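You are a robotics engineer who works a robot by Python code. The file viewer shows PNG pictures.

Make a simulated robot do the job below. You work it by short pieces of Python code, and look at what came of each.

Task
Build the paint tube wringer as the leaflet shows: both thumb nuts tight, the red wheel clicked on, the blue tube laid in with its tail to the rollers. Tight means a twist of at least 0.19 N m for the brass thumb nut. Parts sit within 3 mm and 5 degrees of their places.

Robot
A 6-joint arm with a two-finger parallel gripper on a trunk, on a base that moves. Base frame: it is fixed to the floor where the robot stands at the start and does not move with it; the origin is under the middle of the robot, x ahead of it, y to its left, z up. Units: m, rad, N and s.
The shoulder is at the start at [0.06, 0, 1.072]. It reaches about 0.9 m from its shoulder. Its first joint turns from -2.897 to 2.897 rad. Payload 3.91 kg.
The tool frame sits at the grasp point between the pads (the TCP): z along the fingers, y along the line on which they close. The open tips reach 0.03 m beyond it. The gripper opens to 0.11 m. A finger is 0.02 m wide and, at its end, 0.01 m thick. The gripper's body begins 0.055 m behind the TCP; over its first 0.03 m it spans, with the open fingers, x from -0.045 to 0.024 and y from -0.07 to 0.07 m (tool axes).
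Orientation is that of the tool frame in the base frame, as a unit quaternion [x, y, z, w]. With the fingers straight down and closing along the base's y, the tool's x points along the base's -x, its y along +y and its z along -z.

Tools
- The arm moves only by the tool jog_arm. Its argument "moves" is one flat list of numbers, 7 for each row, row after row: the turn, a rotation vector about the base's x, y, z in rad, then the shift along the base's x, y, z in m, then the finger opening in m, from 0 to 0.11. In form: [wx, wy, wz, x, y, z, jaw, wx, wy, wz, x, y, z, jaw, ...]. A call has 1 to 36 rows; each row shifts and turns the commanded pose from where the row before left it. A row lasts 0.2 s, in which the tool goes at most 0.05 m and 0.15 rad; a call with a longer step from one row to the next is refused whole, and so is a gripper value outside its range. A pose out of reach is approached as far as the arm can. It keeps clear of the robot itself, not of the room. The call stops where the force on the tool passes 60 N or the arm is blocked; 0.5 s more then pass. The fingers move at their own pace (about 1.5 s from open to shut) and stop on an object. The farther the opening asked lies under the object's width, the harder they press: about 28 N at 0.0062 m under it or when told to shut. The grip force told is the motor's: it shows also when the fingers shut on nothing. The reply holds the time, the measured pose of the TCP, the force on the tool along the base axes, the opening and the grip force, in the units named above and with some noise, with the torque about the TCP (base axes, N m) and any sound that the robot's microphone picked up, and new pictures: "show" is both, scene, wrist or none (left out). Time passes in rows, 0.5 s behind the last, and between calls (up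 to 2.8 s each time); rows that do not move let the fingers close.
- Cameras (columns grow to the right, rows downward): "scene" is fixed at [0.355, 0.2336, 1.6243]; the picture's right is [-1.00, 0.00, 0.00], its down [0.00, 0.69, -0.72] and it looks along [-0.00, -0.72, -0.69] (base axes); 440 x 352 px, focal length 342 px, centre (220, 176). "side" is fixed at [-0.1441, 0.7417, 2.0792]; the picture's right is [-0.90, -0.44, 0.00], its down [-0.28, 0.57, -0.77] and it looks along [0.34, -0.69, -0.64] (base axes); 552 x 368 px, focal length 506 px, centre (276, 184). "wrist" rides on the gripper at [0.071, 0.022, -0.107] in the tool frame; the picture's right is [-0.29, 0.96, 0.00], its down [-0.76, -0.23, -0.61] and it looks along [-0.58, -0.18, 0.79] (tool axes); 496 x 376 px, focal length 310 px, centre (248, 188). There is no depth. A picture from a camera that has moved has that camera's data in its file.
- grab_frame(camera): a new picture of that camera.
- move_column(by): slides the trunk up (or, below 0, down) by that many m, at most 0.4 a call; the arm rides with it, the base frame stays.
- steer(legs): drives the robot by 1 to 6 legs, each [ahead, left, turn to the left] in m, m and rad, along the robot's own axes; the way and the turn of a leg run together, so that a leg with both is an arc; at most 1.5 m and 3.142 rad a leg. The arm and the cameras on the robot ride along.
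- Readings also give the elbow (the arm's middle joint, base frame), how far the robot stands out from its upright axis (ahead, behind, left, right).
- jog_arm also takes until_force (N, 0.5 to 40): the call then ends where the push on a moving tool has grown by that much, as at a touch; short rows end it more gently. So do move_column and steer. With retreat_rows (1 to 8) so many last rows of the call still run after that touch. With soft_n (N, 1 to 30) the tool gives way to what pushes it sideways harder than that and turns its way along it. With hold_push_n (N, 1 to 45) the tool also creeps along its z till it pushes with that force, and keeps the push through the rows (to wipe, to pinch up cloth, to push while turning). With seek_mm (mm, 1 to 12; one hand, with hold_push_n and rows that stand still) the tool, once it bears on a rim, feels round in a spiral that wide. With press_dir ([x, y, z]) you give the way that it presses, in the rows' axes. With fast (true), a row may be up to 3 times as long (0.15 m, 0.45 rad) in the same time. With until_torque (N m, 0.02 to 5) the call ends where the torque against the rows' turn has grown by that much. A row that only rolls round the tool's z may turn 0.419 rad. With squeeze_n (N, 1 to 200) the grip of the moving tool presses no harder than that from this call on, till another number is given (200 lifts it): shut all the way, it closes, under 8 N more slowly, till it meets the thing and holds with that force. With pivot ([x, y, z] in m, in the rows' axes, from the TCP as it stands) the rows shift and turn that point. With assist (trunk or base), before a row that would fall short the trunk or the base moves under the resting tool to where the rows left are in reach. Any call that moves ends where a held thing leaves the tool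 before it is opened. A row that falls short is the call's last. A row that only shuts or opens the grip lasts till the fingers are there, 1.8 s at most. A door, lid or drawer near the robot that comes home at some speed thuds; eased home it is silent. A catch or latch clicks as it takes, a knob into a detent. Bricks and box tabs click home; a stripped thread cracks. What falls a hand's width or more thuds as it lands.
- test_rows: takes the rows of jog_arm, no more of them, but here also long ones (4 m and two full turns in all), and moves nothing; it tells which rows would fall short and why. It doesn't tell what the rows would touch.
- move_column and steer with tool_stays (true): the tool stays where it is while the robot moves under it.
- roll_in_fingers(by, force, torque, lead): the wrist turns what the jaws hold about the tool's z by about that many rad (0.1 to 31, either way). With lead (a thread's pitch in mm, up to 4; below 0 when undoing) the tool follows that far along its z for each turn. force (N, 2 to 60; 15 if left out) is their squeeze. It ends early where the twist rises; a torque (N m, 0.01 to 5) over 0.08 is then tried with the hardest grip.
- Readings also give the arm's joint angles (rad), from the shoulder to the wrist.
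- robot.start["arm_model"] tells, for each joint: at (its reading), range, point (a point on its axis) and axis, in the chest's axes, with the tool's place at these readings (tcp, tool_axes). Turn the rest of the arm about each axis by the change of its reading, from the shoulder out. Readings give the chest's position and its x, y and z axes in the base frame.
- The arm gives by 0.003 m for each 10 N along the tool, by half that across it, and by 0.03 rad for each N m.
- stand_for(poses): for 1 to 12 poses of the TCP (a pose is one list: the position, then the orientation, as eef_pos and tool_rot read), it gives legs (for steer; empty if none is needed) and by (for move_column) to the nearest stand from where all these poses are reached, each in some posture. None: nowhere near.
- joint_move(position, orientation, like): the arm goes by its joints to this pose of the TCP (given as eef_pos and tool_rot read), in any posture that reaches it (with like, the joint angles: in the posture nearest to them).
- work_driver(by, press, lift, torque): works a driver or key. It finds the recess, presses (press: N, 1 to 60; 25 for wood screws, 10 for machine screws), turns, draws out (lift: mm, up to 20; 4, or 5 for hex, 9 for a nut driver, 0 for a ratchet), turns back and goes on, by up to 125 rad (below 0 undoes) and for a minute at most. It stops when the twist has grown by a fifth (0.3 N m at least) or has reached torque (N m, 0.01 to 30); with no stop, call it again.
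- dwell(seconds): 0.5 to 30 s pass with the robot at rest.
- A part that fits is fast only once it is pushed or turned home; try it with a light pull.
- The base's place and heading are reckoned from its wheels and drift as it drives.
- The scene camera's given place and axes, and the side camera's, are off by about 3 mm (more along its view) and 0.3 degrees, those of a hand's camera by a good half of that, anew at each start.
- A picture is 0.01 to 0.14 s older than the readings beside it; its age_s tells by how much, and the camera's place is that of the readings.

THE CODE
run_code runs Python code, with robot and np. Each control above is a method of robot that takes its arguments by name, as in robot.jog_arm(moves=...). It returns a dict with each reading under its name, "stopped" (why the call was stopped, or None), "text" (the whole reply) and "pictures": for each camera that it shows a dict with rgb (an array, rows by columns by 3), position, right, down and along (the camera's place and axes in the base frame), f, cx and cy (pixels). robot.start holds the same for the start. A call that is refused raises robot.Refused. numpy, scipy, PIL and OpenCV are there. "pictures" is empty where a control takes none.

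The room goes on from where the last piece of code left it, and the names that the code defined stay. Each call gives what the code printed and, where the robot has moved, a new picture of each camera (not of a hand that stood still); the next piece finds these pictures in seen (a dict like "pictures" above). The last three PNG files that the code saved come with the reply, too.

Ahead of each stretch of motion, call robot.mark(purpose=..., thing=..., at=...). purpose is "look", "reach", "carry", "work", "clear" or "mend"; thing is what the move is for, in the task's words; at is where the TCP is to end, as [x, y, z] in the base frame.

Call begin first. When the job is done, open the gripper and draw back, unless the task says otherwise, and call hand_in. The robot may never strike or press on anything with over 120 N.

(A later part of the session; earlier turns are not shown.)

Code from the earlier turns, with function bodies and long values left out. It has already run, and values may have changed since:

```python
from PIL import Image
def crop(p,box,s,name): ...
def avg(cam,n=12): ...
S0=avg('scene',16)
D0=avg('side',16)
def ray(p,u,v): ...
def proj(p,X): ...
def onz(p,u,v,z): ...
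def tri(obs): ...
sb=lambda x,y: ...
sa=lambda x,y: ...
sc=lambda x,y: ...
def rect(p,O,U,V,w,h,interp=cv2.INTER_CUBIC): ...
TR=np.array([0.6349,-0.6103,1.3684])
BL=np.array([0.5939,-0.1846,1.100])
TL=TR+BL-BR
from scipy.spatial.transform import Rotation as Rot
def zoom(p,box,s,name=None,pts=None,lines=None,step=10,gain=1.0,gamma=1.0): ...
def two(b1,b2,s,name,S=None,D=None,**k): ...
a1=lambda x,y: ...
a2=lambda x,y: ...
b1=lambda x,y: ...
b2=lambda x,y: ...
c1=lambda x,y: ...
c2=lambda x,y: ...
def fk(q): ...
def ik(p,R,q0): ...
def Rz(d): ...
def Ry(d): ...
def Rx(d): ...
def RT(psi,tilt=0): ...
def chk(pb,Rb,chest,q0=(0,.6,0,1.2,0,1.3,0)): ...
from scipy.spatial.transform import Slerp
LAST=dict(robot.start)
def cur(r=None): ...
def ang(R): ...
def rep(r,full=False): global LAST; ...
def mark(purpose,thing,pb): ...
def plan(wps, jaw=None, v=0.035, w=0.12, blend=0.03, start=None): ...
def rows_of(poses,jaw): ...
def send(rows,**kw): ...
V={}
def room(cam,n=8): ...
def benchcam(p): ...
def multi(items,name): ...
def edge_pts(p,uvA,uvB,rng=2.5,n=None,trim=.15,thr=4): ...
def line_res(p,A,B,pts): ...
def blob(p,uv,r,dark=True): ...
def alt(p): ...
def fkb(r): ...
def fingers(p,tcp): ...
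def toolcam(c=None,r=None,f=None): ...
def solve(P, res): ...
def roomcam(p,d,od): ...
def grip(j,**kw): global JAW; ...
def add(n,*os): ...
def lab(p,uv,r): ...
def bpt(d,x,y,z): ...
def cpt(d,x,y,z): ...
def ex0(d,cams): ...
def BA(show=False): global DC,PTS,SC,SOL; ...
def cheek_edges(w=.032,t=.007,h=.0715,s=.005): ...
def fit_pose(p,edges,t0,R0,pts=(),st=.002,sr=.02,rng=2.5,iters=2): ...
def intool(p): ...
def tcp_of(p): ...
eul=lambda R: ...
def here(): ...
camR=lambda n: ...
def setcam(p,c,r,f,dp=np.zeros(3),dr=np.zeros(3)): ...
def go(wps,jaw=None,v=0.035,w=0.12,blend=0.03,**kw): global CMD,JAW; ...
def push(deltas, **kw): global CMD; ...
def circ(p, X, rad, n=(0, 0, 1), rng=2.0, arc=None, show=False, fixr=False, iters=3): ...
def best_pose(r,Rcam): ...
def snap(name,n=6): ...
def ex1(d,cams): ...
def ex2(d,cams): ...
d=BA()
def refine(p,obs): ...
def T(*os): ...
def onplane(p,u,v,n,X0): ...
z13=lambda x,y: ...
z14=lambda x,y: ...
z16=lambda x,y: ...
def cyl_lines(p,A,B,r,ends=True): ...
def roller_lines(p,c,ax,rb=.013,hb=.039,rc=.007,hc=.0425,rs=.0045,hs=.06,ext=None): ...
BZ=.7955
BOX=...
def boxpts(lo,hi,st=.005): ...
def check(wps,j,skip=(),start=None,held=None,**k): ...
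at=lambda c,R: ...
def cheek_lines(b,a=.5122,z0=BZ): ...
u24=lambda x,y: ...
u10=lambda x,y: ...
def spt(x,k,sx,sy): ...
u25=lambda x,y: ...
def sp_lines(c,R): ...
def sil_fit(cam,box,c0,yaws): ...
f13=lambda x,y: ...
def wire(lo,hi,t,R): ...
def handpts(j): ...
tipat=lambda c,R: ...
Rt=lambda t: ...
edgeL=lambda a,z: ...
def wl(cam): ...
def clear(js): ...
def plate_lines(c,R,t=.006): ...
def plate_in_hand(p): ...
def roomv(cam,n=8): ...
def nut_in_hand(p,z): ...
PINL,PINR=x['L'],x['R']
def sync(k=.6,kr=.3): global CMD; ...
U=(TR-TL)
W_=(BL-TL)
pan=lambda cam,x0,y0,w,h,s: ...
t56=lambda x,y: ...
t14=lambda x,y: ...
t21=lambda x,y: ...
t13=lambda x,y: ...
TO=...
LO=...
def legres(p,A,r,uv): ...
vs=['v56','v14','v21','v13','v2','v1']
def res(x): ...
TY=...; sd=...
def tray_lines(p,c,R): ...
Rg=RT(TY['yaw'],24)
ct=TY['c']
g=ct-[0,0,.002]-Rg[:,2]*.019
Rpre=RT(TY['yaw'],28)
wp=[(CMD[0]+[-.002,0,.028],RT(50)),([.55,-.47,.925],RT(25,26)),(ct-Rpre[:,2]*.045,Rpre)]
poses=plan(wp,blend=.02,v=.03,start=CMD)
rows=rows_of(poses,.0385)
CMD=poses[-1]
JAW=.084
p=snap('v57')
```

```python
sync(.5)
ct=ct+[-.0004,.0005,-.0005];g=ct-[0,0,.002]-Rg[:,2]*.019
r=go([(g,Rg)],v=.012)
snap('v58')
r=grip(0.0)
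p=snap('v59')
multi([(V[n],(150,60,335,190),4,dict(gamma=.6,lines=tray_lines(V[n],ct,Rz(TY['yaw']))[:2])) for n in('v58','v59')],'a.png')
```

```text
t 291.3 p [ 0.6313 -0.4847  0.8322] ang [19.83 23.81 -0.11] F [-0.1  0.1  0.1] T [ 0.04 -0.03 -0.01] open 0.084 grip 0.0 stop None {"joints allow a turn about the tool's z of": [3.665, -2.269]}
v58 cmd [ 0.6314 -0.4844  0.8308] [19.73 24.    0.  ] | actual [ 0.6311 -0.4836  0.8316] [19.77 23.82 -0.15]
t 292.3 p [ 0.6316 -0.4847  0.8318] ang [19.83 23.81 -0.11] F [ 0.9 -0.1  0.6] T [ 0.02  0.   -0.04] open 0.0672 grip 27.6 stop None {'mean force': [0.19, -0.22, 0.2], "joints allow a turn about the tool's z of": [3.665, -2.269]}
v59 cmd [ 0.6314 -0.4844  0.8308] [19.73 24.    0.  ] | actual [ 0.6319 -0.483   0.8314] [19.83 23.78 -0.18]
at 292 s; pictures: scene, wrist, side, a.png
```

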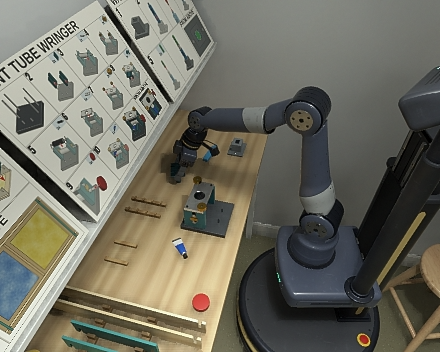

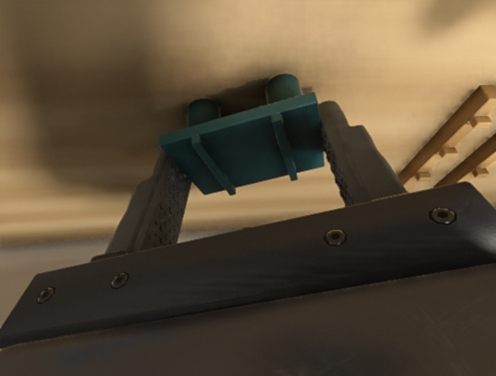

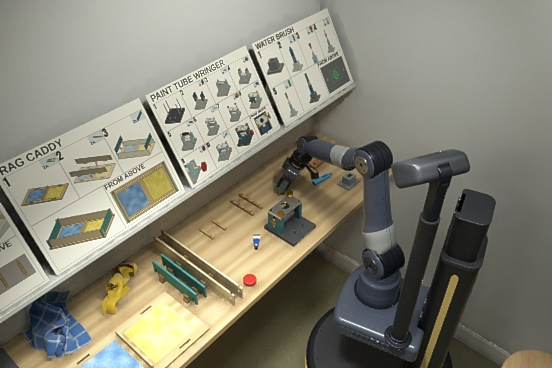

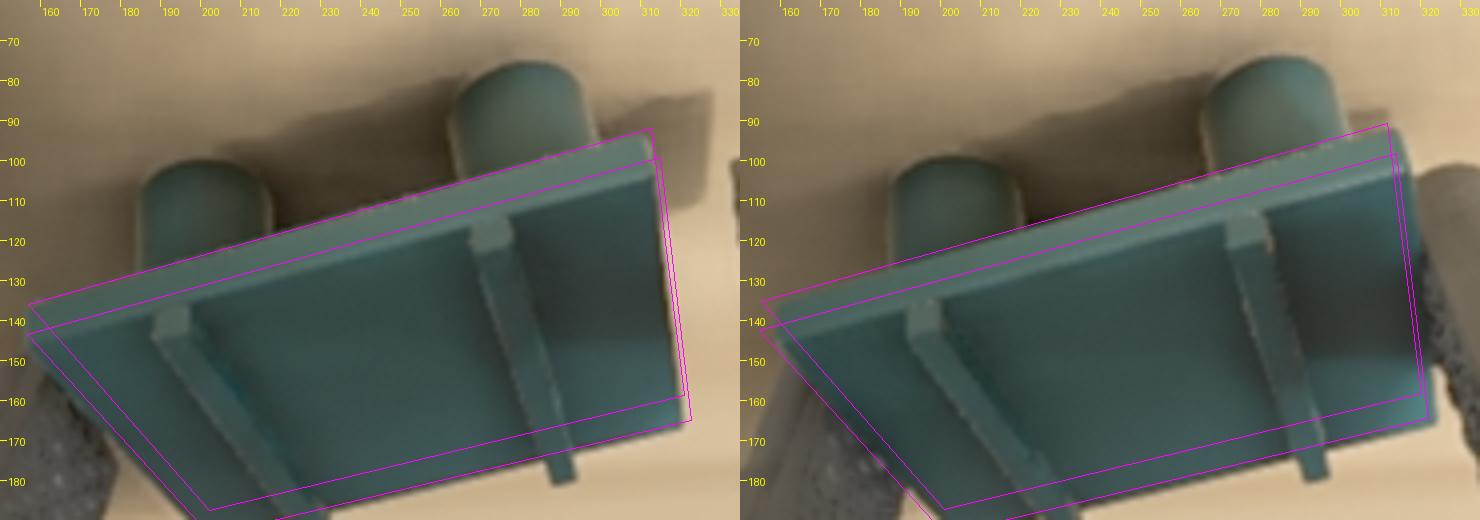

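```python
p=V['v58'];tH=p['R'].T@(np.array([.639,-.4824,.8165])-tcp_of(p));tH[1]=0;RH0=p['R'].T@Rz(TY['yaw']);print(tH,eul(RT(0,24)@RH0))
R=RT(0,23.8);PM=(PINL+PINR)/2
mark('carry','teal tray',at([PM[0],PM[1],.8325],R)[0])
wp=[at([.625,-.487,.834],Rg),at([.45,-.48,.862],R),at([.443,-.38,.862],R),at([PM[0],PM[1],.861],R),at([PM[0],PM[1],.852],R)]
held=np.vstack([boxpts([-.025,-.034,-.005],[.025,.034,.004]),boxpts([-.009,-.031,-.037],[.009,.031,0])])@RH0.T+tH
BOX['shaft']=([.507,-.418,.815],[.517,-.385,.826]);BOX['pins']=([.444,-.357,BZ],[.451,-.306,.811])
check(wp,.068,held=held,blend=.025,v=.03)
r=go(wp,blend=.025,v=.03)
p=snap('v60')
zoom(p,(150,50,335,205),7,'a.png',gamma=.7,lines=tray_lines(p,tcp_of(p)+p['R']@tH,p['R']@RH0)[:2]+[l for X in(PINL,PINR) for l in cyl_lines(p,X-[0,0,.015],X,.003)])
```

```text
[-0.0011  0.      0.017 ] [ 0.02 -0.18  0.13]
14 rows; near: {('held', 'bench'): (0.0, 0), ('held', 'chR'): (0.0096, 10), ('held', 'chL'): (0.0114, 14), ('held', 'plate'): (0.0106, 13), ('held', 'nut1'): (0.0121, 13), ('held', 'pins'): (0.0039, 14)}
 shelf mm [44, 41, 49, 73, 99, 124, 149, 174, 190, 195, 196, 198, 197, 195, 198] q end [-0.09 -0.19  0.    1.97 -0.16  0.97  0.41]
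t 294.8 p [ 0.4349 -0.4045  0.8787] ang [ 0.23 23.85 -0.08] F [ 0.3  0.4 -1.1] T [-0.01  0.02  0.03] open 0.0672 grip 28.0 stop None {'out of reach, approached as far as the arm can': "row 11 (row 11: the arm would meet the robot's body; short by 0.02 m and 0.0 rad)", "joints allow a turn about the tool's z of": [2.967, -2.967]}
v60 cmd [ 0.44   -0.3315  0.8671] [ 0.  23.8  0. ] | actual [ 0.4358 -0.4044  0.8775] [ 0.22 23.9  -0.18]
at 295 s; pictures: scene, wrist, side, a.png
```

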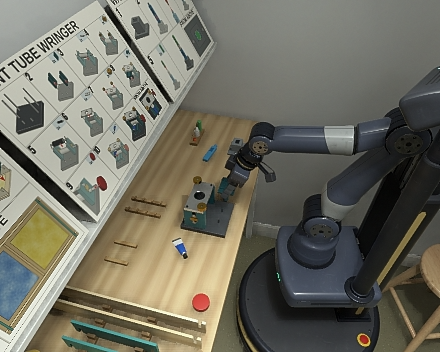

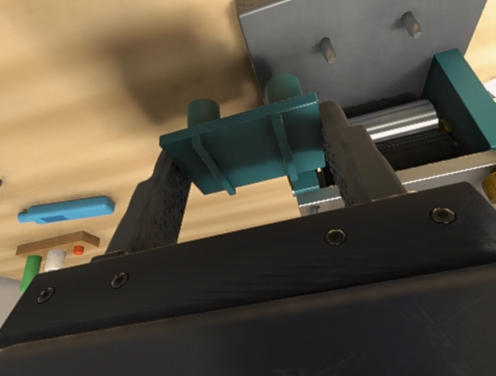

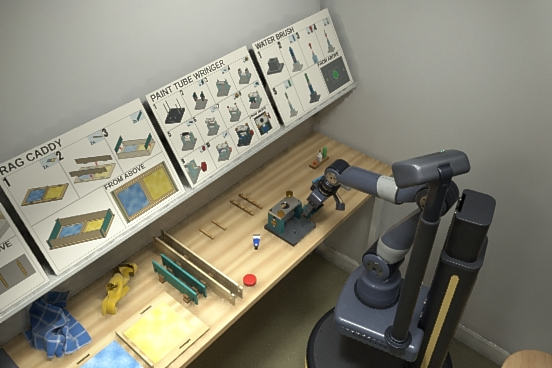

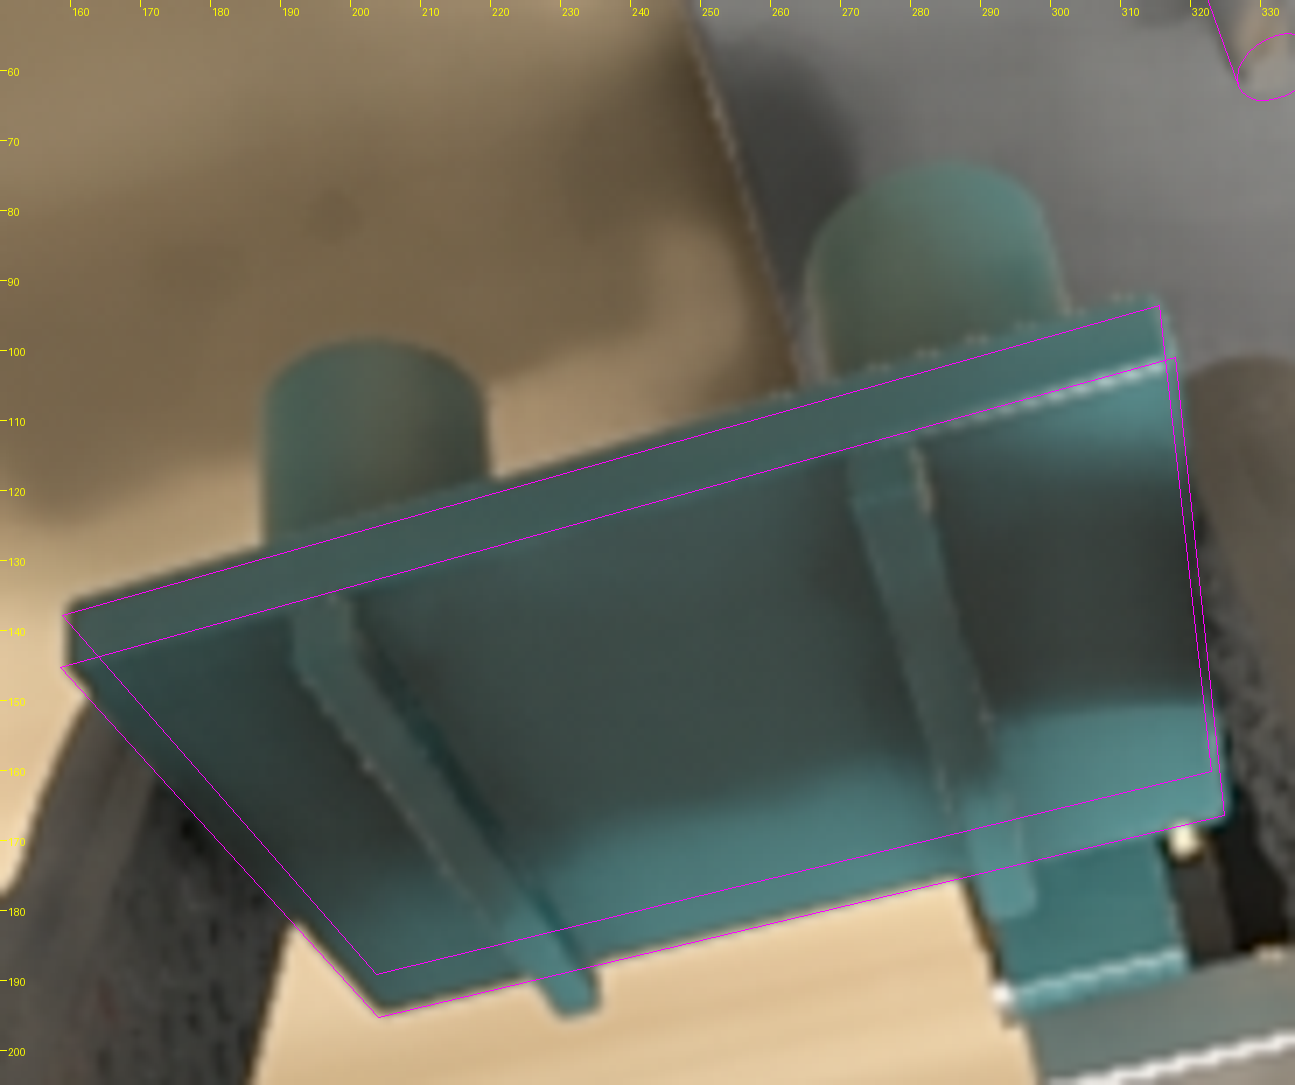

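```python
ch=np.array(LAST['chest position'])+[0,0,.15]
for n,pb,Rb in [('tray',(.44,-.3315,.867),R),('wheelpick',(.427,-.066,.808),RT(-90,-45)),('wheelpick0',(.44,-.052,.808),RT(0,-45)),('wheelon',(.512,-.46,.835),RT(90,45)),('tube',(.53,-.2,.815),RT(-48)),('tubeon',(.44,-.3315,.866),RT(0))]:
    print(n,*chk(pb,Rb,ch))
r=rep(robot.move_column(by=0.15,tool_stays=True))
p=snap('v61');CMD=(tcp_of(p),p['R'])
def reach_ok(wps,**k):
    t=robot.test_rows(moves=[float(x) for r in rows_of(plan(wps,start=CMD,**k),JAW) for x in r])['text'];print(t);return t.startswith('every row')
# tray in the hand
q=intool(p);E=[((-.025,-.034,-.005),(-.025,.034,-.005)),((.025,-.012,0),(.025,.012,0)),((-.018,-.034,0),(.025,-.034,0)),((-.025,.034,0),(.025,.034,0))]
EP=[(np.array(A),np.array(B),edge_pts(q,*proj(q,[tH+RH0@A,tH+RH0@B]),rng=2)) for A,B in E]
LP=[(s_,k,edge_pts(q,*proj(q,cyl_lines(q,tH+RH0@[0,s_*.022,-.035],tH+RH0@[0,s_*.022,-.026],.009)[k]),rng=2)) for s_ in(-1,1) for k in(0,1)]
LB=[(s_,circ(q,tH+RH0@[0,s_*.022,-.037],.009,n=RH0[:,2],fixr=True,arc=lambda v:v[1]<-2,show=True)[0]) for s_ in(-1,1)]
def res(x):
    Rr=Rot.from_rotvec(x['r']).as_matrix()@RH0;f=lambda a:x['t']+Rr@np.array(a)
    return [line_res(q,f(A),f(B),pts)/.4/np.sqrt(max(1,len(pts)/3)) for A,B,pts in EP]+[line_res(q,*cyl_lines(q,f([0,s_*.022,-.035]),f([0,s_*.022,-.026]),x['lr'])[k],pts)/.4 for s_,k,pts in LP]+[(proj(q,f([0,s_*.022,-x['h']]))-uv)/.3 for s_,uv in LB]
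x,sd=solve(dict(t=(tH,.0008),r=(np.zeros(3),.004),lr=(.009,.0003),h=(.037,.001)),res);print(x,sd)
tH=x['t'];RH=Rot.from_rotvec(x['r']).as_matrix()@RH0;tL=tH+RH@[0,0,-x['h']];print('legs in hand',tL,eul(R@RH))
for X in(PINL,PINR):print(circ(p,X,.002)[0]-proj(p,X))
```

```text
tray [-0.09  0.12  0.    2.25 -0.35  0.4   0.64] 0.0 0.201
wheelpick [-0.36  0.66  0.    1.95  1.55  0.62  0.8 ] 0.0 0.176
wheelpick0 [-0.43  1.04  0.    1.1   0.46  1.65  0.56] 0.0 0.07
wheelon [ 0.74  0.7   0.    1.7   0.71  1.27 -2.47] 0.0 0.097
tube [-0.24  0.66  0.    1.61  0.    0.88  1.33] 0.0 0.06
tubeon [-0.    0.27  0.    2.    0.    0.87  0.25] 0.0 0.128
t 297.8 p [ 0.435  -0.4047  0.8785] ang [ 0.25 23.98 -0.19] F [ 0.   0.6 -0.5] T [0.   0.03 0.03] open 0.0672 grip 27.9 stop None {}
v61 cmd [ 0.44   -0.3315  0.8671] [ 0.  23.8  0. ] | actual [ 0.4349 -0.4042  0.8776] [ 0.22 23.91 -0.16]
circ [203.5415 110.9782] [ 0.0142 -0.0219  0.0508] 9.0 16 0.06
circ [282.3279  87.6086] [0.0144 0.0219 0.0505] 9.0 17 0.03
rms 0.67 n 95
{'t': array([-0.0011,  0.0001,  0.0172]), 'r': array([ 0.0031,  0.0029, -0.0014]), 'lr': np.float64(0.008659714004012527), 'h': np.float64(0.03725235869027412)} {'t': array([0.0001, 0.0001, 0.0002]), 'r': array([0.0033, 0.0029, 0.0028]), 'lr': np.float64(8.657999201652626e-05), 'h': np.float64(0.0002211719382614718)}
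legs in hand [0.0141 0.0001 0.0512] [ 0.02  0.19 -0.06]
[0.6601 0.2743]
[ 0.235  -0.1057]
at 298 s; pictures: scene, wrist, side
```

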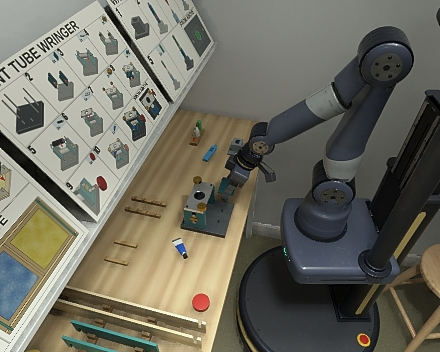

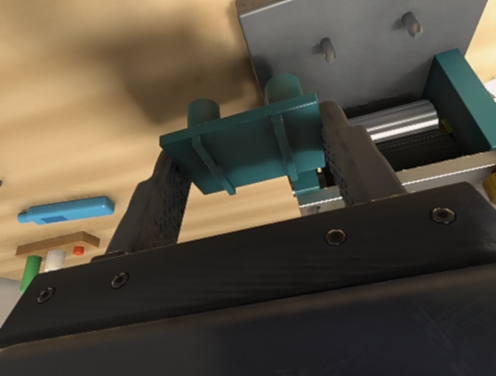

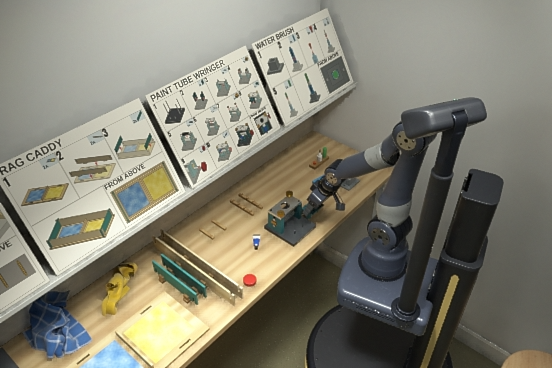

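```python
R=RT(0,23.9)
wp=[(np.array([PM[0],PM[1],.822])-R@tL,R),(np.array([PM[0],PM[1],.8145])-R@tL,R)]
if reach_ok(wp+[(np.array([PM[0],PM[1],.793])-R@tL,R)],v=.02,blend=.01):
    r=go(wp,v=.02,blend=.01)
    p=snap('v62');print('legs',tcp_of(p)+p['R']@tL,eul(p['R']@RH),PM)
    zoom(p,(120,10,335,160),7,'a.png',gamma=.7,lines=[l for X in(PINL,PINR) for l in cyl_lines(p,X-[0,0,.015],X,.003)]+[[bpt(d,-.09,-d['eR'],.002),bpt(d,0,-d['eR'],.002)]])
```

```text
every row is in reach
t 299.2 p [ 0.4404 -0.3322  0.8683] ang [ 0.23 23.85 -0.08] F [-0.9 -0.  -0.6] T [0.   0.03 0.02] open 0.0672 grip 27.7 stop None {"joints allow a turn about the tool's z of": [2.269, -3.665]}
v62 cmd [ 0.44   -0.3316  0.867 ] [ 0.  23.9  0. ] | actual [ 0.44   -0.332   0.8671] [ 0.23 23.85 -0.19]
legs [ 0.4478 -0.3321  0.8146] [ 0.17  0.14 -0.24] [ 0.4478 -0.3315  0.8107]
at 299 s; pictures: scene, wrist, side, a.png
```

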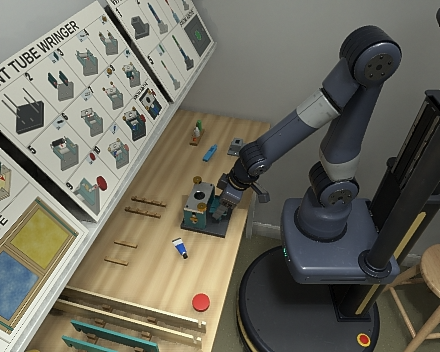

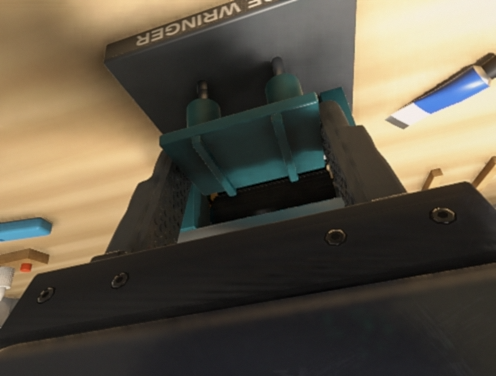

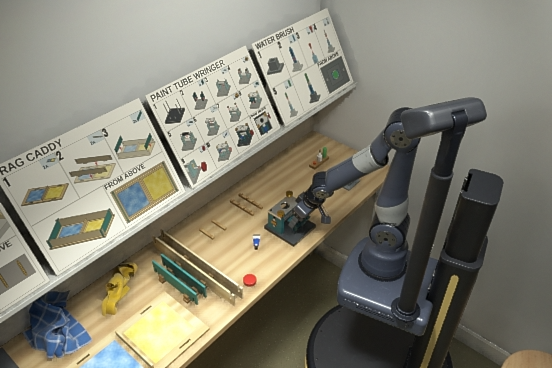

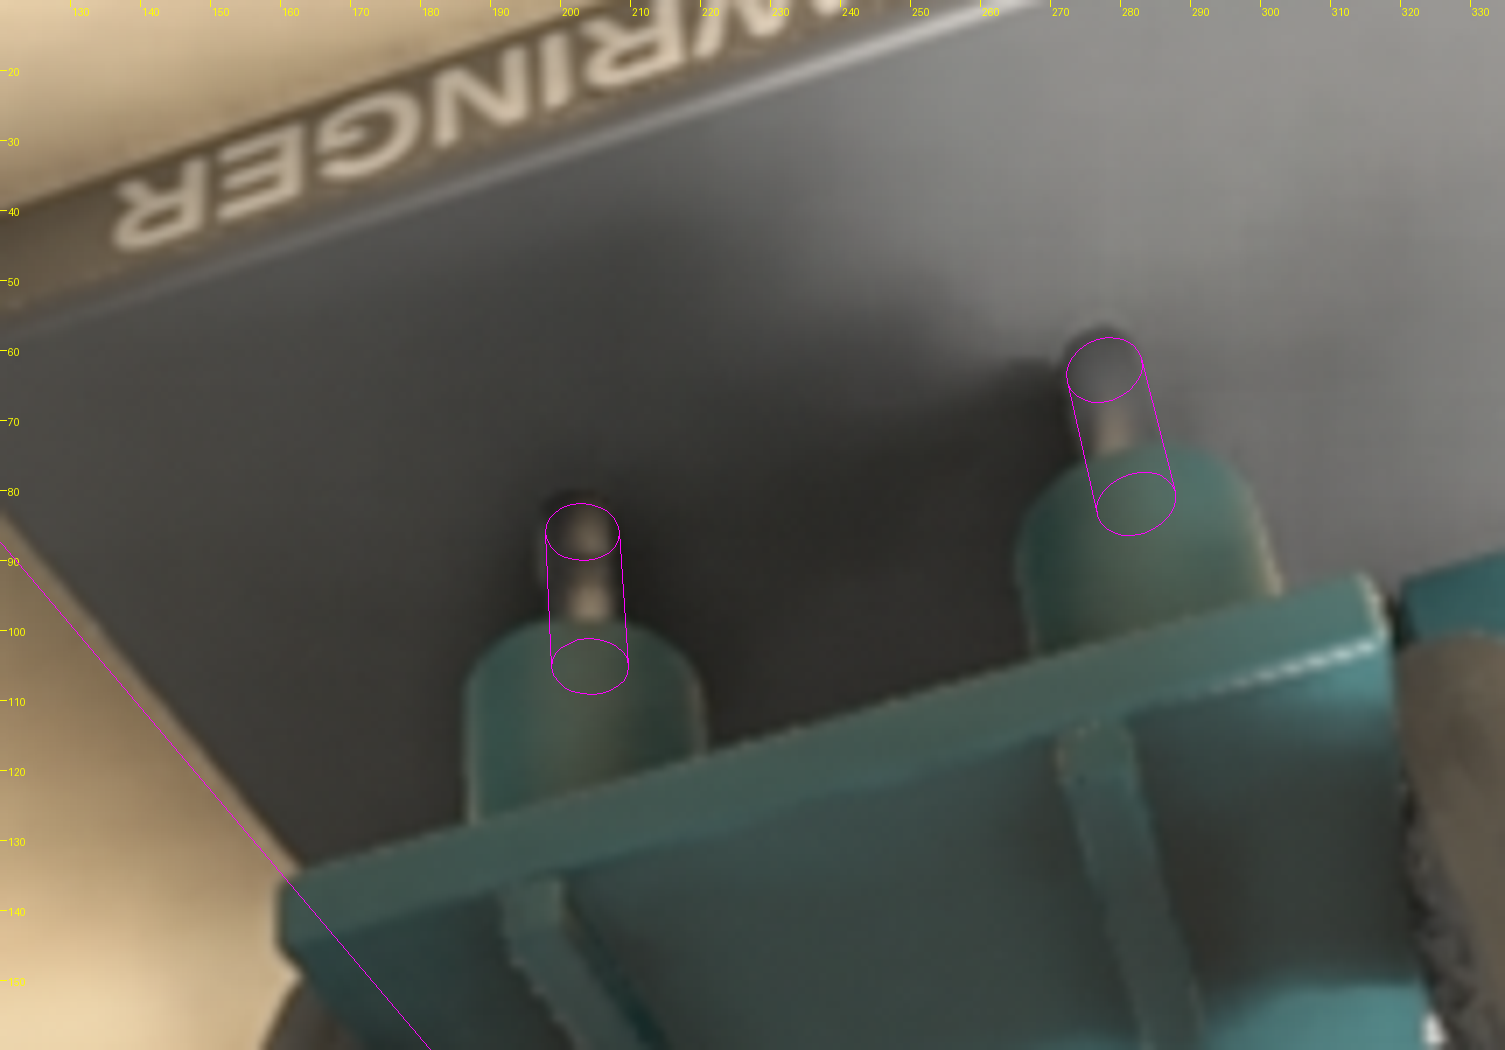

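```python
r=push([[-.0001,0,-.002]]+[[0,0,-.0015]]*11+[[0,0,-.001]]*6,until_force=10)
p=snap('v63');print('legs',tcp_of(p)+p['R']@tL,eul(p['R']@RH))
zoom(p,(140,40,345,200),6,'a.png',gamma=.7,lines=tray_lines(p,tcp_of(p)+p['R']@tH,p['R']@RH)[:1])
```

```text
t 303.4 p [ 0.4409 -0.3327  0.8472] ang [ 0.23 23.85 -0.08] F [-1.   0.9  0.9] T [ 0.04  0.08 -0.03] open 0.0672 grip 27.5 stop stopped in row 18: the force on the tool changed by as much as was asked; the commanded pose now lies on the row's line, as far along as the tool got {"joints allow a turn about the tool's z of": [2.269, -3.665], 'stopped in row 18': "the force on the tool changed by as much as was asked; the commanded pose now lies on the row's line, as far along as the tool got"}
wanted [ 0.4399 -0.3316  0.8425] fk [ 0.4394 -0.3322  0.8473]
v63 cmd [ 0.4399 -0.3316  0.8473] [ 0.  23.9  0. ] | actual [ 0.4394 -0.3322  0.8473] [ 0.21 23.77 -0.2 ]
legs [ 0.4471 -0.3323  0.7947] [ 0.15  0.22 -0.24]
at 303 s; pictures: scene, wrist, side, a.png
```

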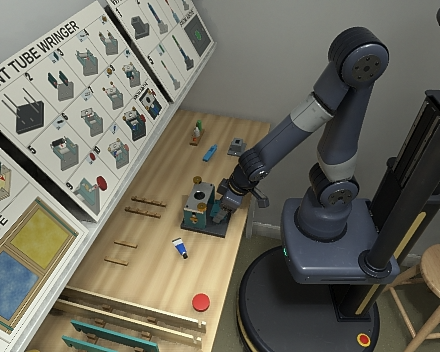

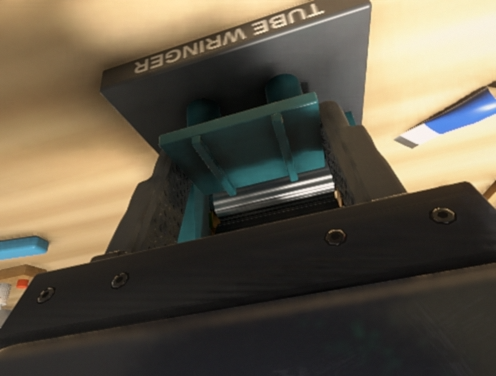

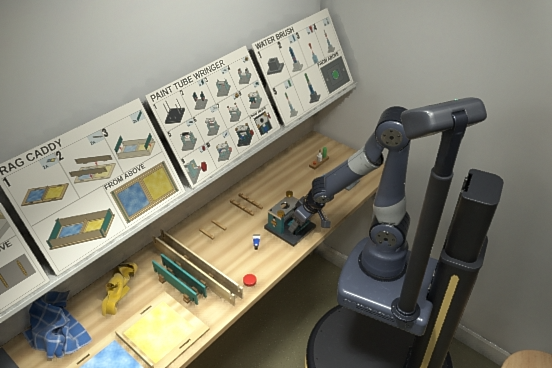

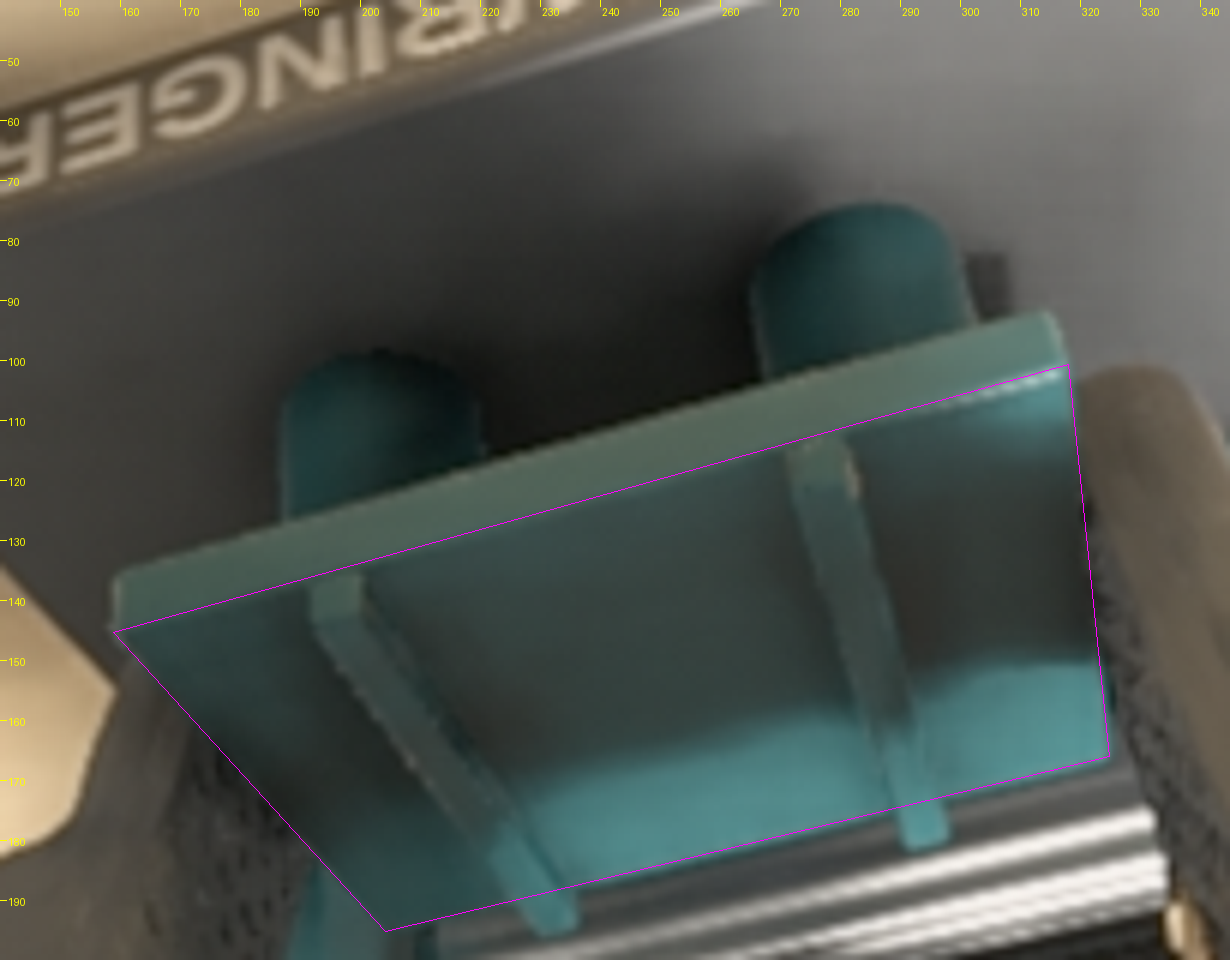

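```python
BOX['tray']=([.422,-.366,BZ],[.473,-.297,.836]);del BOX['pins']
cw=np.array([.4267,-.052,.798]);Rg=RT(-25,-43);g=cw-[0,0,.004]-Rg[:,2]*.0245
wp=[(CMD[0]-CMD[1][:,2]*.035,CMD[1]),([.43,-.18,.885],RT(-15,-20)),(g+[0,0,.03],Rg)]
check(wp,.08,blend=.02);check([(g,Rg)],.058,start=wp[-1])
if reach_ok(wp+[(g,Rg)],blend=.02):
    mark('clear','teal tray',wp[0][0])
    r=grip(.08)
    mark('reach','red wheel',g)
    poses=plan(wp,blend=.02,start=CMD);rows=rows_of(poses,.08)
    for x in rows[4:]:x[6]=.058
    r=send(rows);CMD=poses[-1];JAW=.058
    p=snap('v64')
    for z in(.796,.798,.80):circ(p,[cw[0],cw[1],z],.0215,rng=3,show=True,iters=4)
    zoom(p,(190,90,320,220),7,'a.png',lines=cyl_lines(p,cw,cw-[0,0,.01],.022))
```

```text
14 rows; near: {('fing', 'caddy'): (0.0, 14), ('fing', 'tray'): (0.0054, 0)}
 shelf mm [206, 206, 205, 190, 173, 154, 133, 112, 90, 70, 52, 42, 43, 48, 50] q end [-0.35  0.86  0.    1.33  0.63  1.43  0.78]
3 rows; near: {('fing', 'bench'): (0.002, 3), ('fing', 'caddy'): (0.0079, 0)}
 shelf mm [50, 55, 64, 68] q end [-0.35  0.92  0.    1.33  0.64  1.38  0.75]
every row is in reach
t 303.9 p [ 0.4405 -0.333   0.8467] ang [ 0.23 23.85 -0.08] F [0.1 0.8 0.6] T [0.03 0.01 0.01] open 0.08 grip 0.0 stop None {'mean force': [0.21, 0.34, 0.46], "joints allow a turn about the tool's z of": [2.269, -3.665]}
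t 307.3 p [ 0.441  -0.059   0.8425] ang [-24.99 -42.94  -0.02] F [ 1.1  1.  -0.7] T [ 0.   -0.01  0.02] open 0.0583 grip 0.1 stop None {"joints allow a turn about the tool's z of": [2.094, -3.665]}
v64 cmd [ 0.4418 -0.0591  0.8419] [-25. -43.   0.] | actual [ 0.4424 -0.0598  0.8422] [-24.98 -42.99   0.03]
circ [257.4483 153.6158] [ 0.4251 -0.0523  0.796 ] 21.77 36 0.12
circ [257.4473 153.6162] [ 0.4256 -0.0523  0.798 ] 21.52 36 0.12
circ [257.8591 154.3965] [ 0.4266 -0.0523  0.8   ] 21.67 36 0.04
at 307 s; pictures: scene, wrist, side, a.png
```

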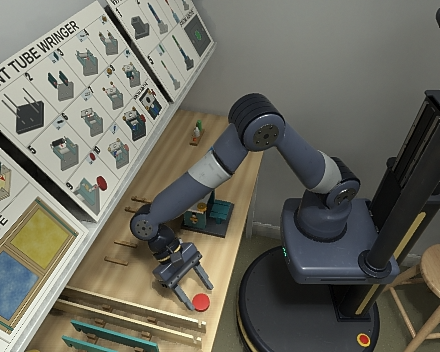

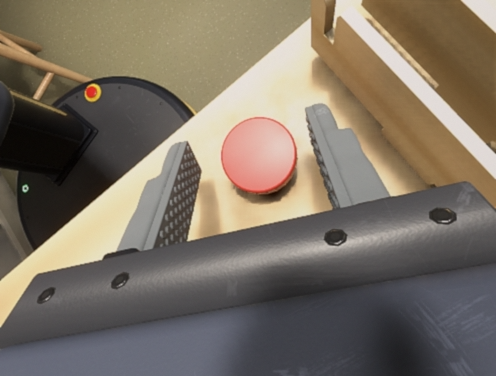

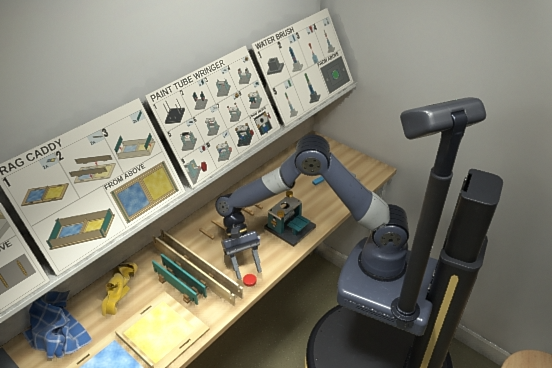

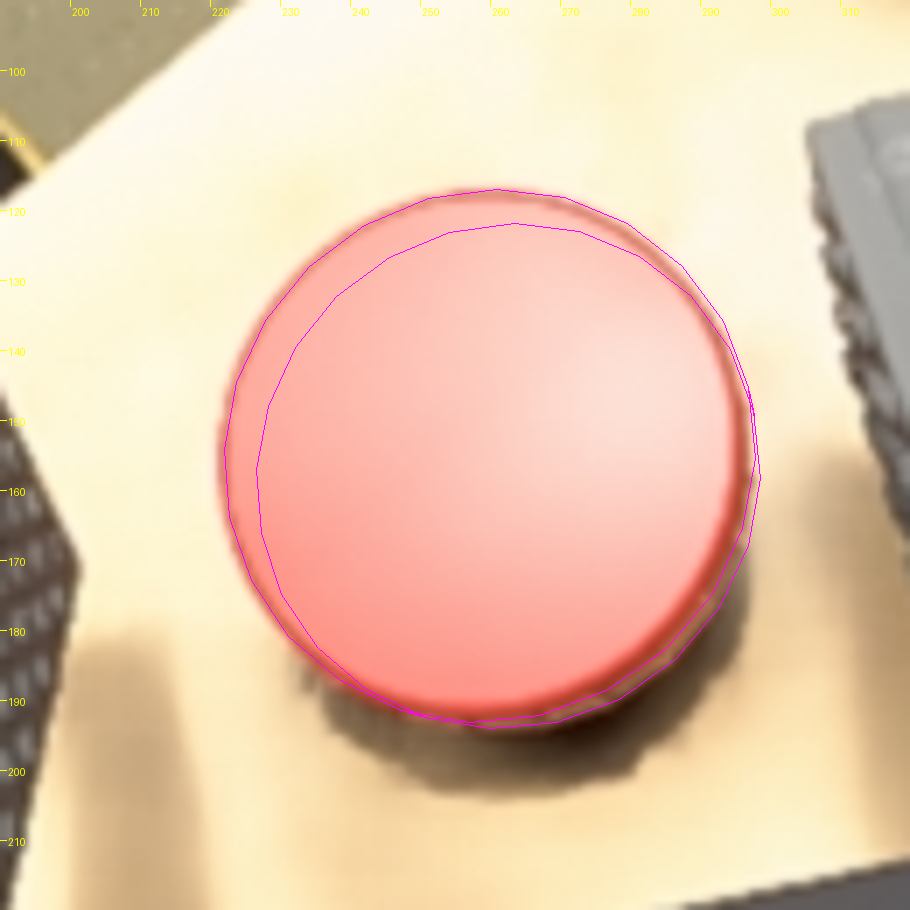

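```python
sync(.5)
cw=np.array([.4263,-.0524,.798]);g=cw-[0,0,.0038]-Rg[:,2]*.0245
r=go([(g,Rg)],v=.012)
p=snap('v65');print(p['R'].T@(cw-p['tcp']))
r=grip(0.0)
p=snap('v66')
for n in('v65','v66'):circ(V[n],cw-[0,0,.001],.022,rng=3,show=True,iters=4,arc=lambda v:abs(v[1]+.3*v[0])>15)
zoom(p,(180,95,320,215),7,'a.png',lines=cyl_lines(p,cw,cw-[0,0,.01],.022))
```

```text
t 308.6 p [ 0.4423 -0.0599  0.8122] ang [-24.97 -42.84   0.03] F [-0.  -0.3 -0.4] T [ 0.04 -0.01 -0.01] open 0.0583 grip 0.0 stop None {"joints allow a turn about the tool's z of": [2.269, -3.665]}
v65 cmd [ 0.4414 -0.0595  0.8121] [-25. -43.   0.] | actual [ 0.443  -0.0594  0.8112] [-25.05 -42.9    0.05]
[ 0.0042 -0.0008  0.0219]
t 309.7 p [ 0.4421 -0.0585  0.8118] ang [-25.25 -43.03  -0.28] F [ 0.3 -0.2  0. ] T [0.03 0.02 0.01] open 0.043 grip 28.2 stop None {'mean force': [-0.26, -0.02, 0.26], "joints allow a turn about the tool's z of": [2.269, -3.665]}
v66 cmd [ 0.4414 -0.0595  0.8121] [-25. -43.   0.] | actual [ 0.4431 -0.06    0.8116] [-25.26 -42.94  -0.33]
circ [244.7927 142.2877] [ 0.4256 -0.0526  0.797 ] 21.55 28 0.07
circ [246.618  142.2091] [ 0.4261 -0.0526  0.797 ] 21.59 27 0.07
at 310 s; pictures: scene, wrist, side, a.png
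```

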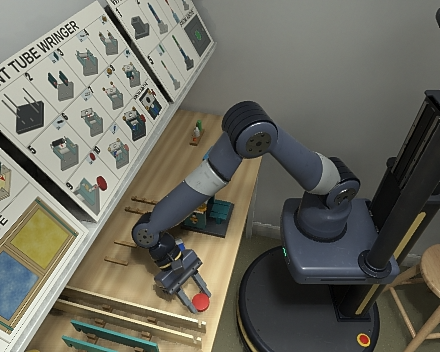

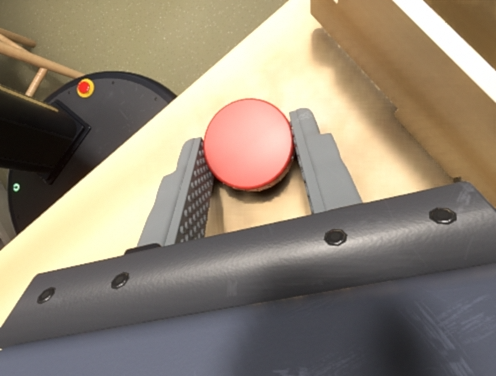

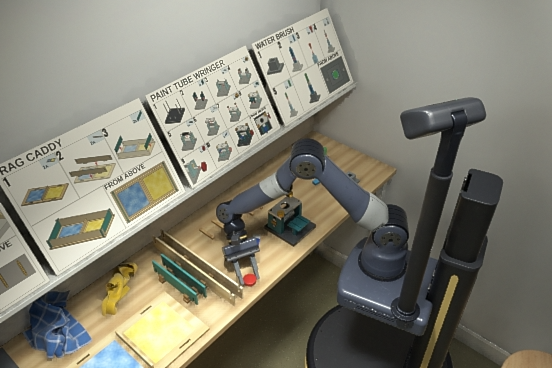

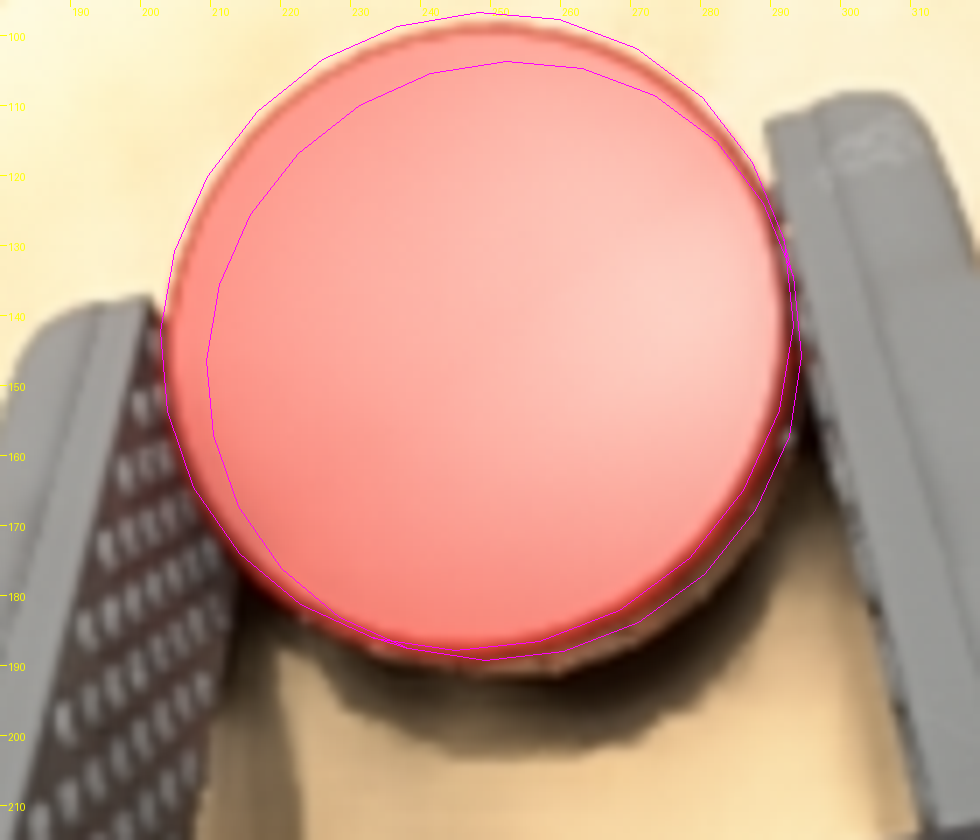

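```python
p=V['v66'];tH=p['R'].T@(np.array([.4261,-.0526,.7975])-tcp_of(p));axH=V['v65']['R'].T@[0,0,-1.];axH[1]=0;print(tH,axH)
print('shaft end',onplane(V['v54'],266.7,27.3,[0,0,1],[0,0,.8208]),'shoulder',onplane(V['v54'],272.5,53.5,[0,0,1],[0,0,.8208]))
Rw=RT(90,47.1);print(Rw@axH)
SH=np.array([.5122,-.416,.8208])
mark('carry','red wheel',at(SH,Rw)[0])
Rm=Slerp([0,1],Rot.from_matrix([Rg,Rw]))
wp=[(g+[0,0,.035],Rg),at([.45,-.22,.93],Rm(.5).as_matrix()),at([.49,-.43,.93],Rm(.95).as_matrix()),at(SH+[0,-.04,.035],Rw)]
e1=np.cross(axH,[0,1,0]);held=np.array([tH+axH*t+rr*(e1*np.cos(a)+np.array([0,1,0])*np.sin(a)) for t,rr in[(0,.022),(.011,.022),(.018,.01)] for a in np.linspace(0,6.28,30)])
wpe=[at(SH+[0,-.028,0],Rw),at(SH,Rw)]
check(wp+wpe,.043,held=held,blend=.03,skip=('shaft',))
if reach_ok(wp+wpe,blend=.03): print('ok')
```

```text
[ 0.004  -0.0005  0.0229] [-0.6807  0.      0.7326]
shaft end [ 0.5124 -0.4163  0.8208] shoulder [ 0.5126 -0.4006  0.8208]
[ 0.  1. -0.]
26 rows; near: {('fing', 'bench'): (0.0022, 0), ('fing', 'chR'): (0.0126, 26), ('held', 'bench'): (0.0, 0), ('held', 'base'): (0.009, 26), ('held', 'chR'): (0.009300000000000001, 26)}
 shelf mm [68, 60, 46, 38, 31, 25, 25, 30, 37, 44, 54, 63, 70, 74, 76, 78, 79, 79, 79, 78, 76, 72, 67, 72, 89, 95, 95] q end [ 0.69  0.69  0.    1.74  0.77  1.26 -2.47]
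every row is in reach
ok
at 310 s; pictures: scene, wrist, side
```

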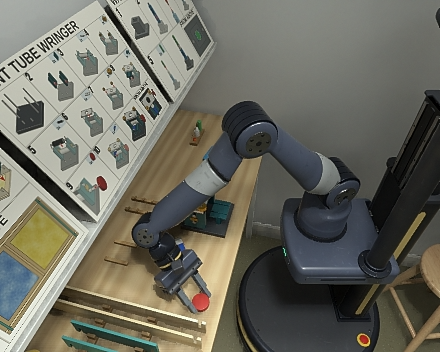

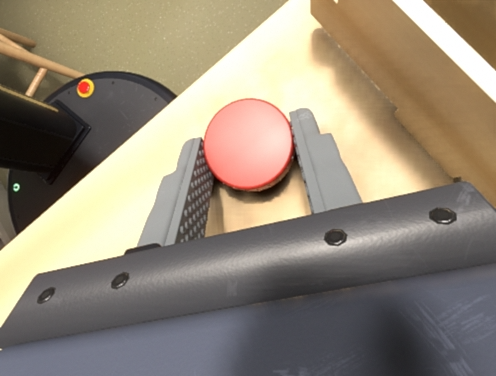

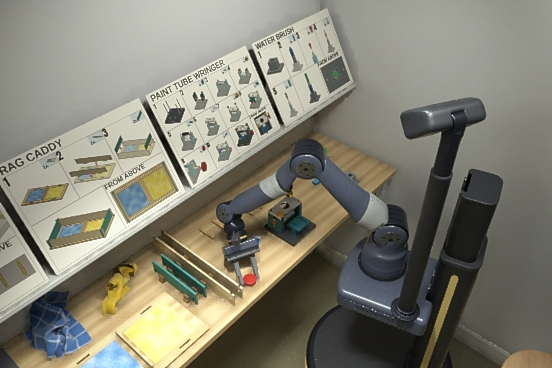

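```python
wp=[(g+[-.004,0,.035],Rg),at([.435,-.22,.925],Rm(.5).as_matrix()),at([.49,-.43,.93],Rm(.95).as_matrix()),at(SH+[0,-.04,.04],Rw)]
check(wp,.043,held=held,blend=.03)
r=go(wp,blend=.03)
p=snap('v67');print(tcp_of(p)+p['R']@tH,p['R']@axH)
def wheel_in_hand(p):
    return circ(intool(p),tH+axH*.0005,.0216,n=axH,rng=2.5,show=True,iters=4,arc=lambda v:v[1]<-10 or (v[1]>20 and v[0]<-5))[1]
for n in('v66','v67'):wheel_in_hand(V[n])
zoom(p,(160,30,350,225),6,'a.png',lines=cyl_lines(p,SH,SH+[0,.016,0],.004)+cyl_lines(p,tcp_of(p)+p['R']@tH,tcp_of(p)+p['R']@(tH+axH*.011),.022),gamma=.8)
s=roomv('scene');dd=roomv('side');u1=proj(s,SH).astype(int);u2=proj(dd,SH).astype(int)
multi([(s,(u1[0]-35,u1[1]-45,u1[0]+35,u1[1]+25),10,dict(gamma=.7)),(dd,(u2[0]-30,u2[1]-40,u2[0]+40,u2[1]+30),10,dict(gamma=.7))],'b.png')
```

```text
24 rows; near: {('fing', 'bench'): (0.0022, 0), ('held', 'bench'): (0.0, 0)}
 shelf mm [68, 61, 49, 42, 36, 32, 34, 39, 48, 56, 65, 76, 83, 86, 87, 87, 87, 86, 84, 81, 78, 72, 66, 69, 73] q end [ 0.78  0.63  0.    1.66  0.7   1.4  -2.42]
t 315.0 p [ 0.5123 -0.4711  0.8819] ang [89.94 46.72  0.28] F [ 0.1 -0.1 -0.4] T [0.02 0.01 0.03] open 0.043 grip 27.9 stop None {"joints allow a turn about the tool's z of": [5.411, -0.524]}
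v67 cmd [ 0.5117 -0.4701  0.8793] [90.  47.1  0. ] | actual [ 0.5122 -0.4698  0.8804] [89.8  46.73  0.37]
[ 0.5125 -0.4558  0.8618] [-0.0013  1.     -0.0066]
circ [247.0451 142.5137] [ 0.0035 -0.0003  0.0232] 21.77 22 0.05
circ [247.3072 142.8026] [ 0.0034 -0.0002  0.0231] 22.16 22 0.1
at 315 s; pictures: scene, wrist, side, a.png, b.png
```

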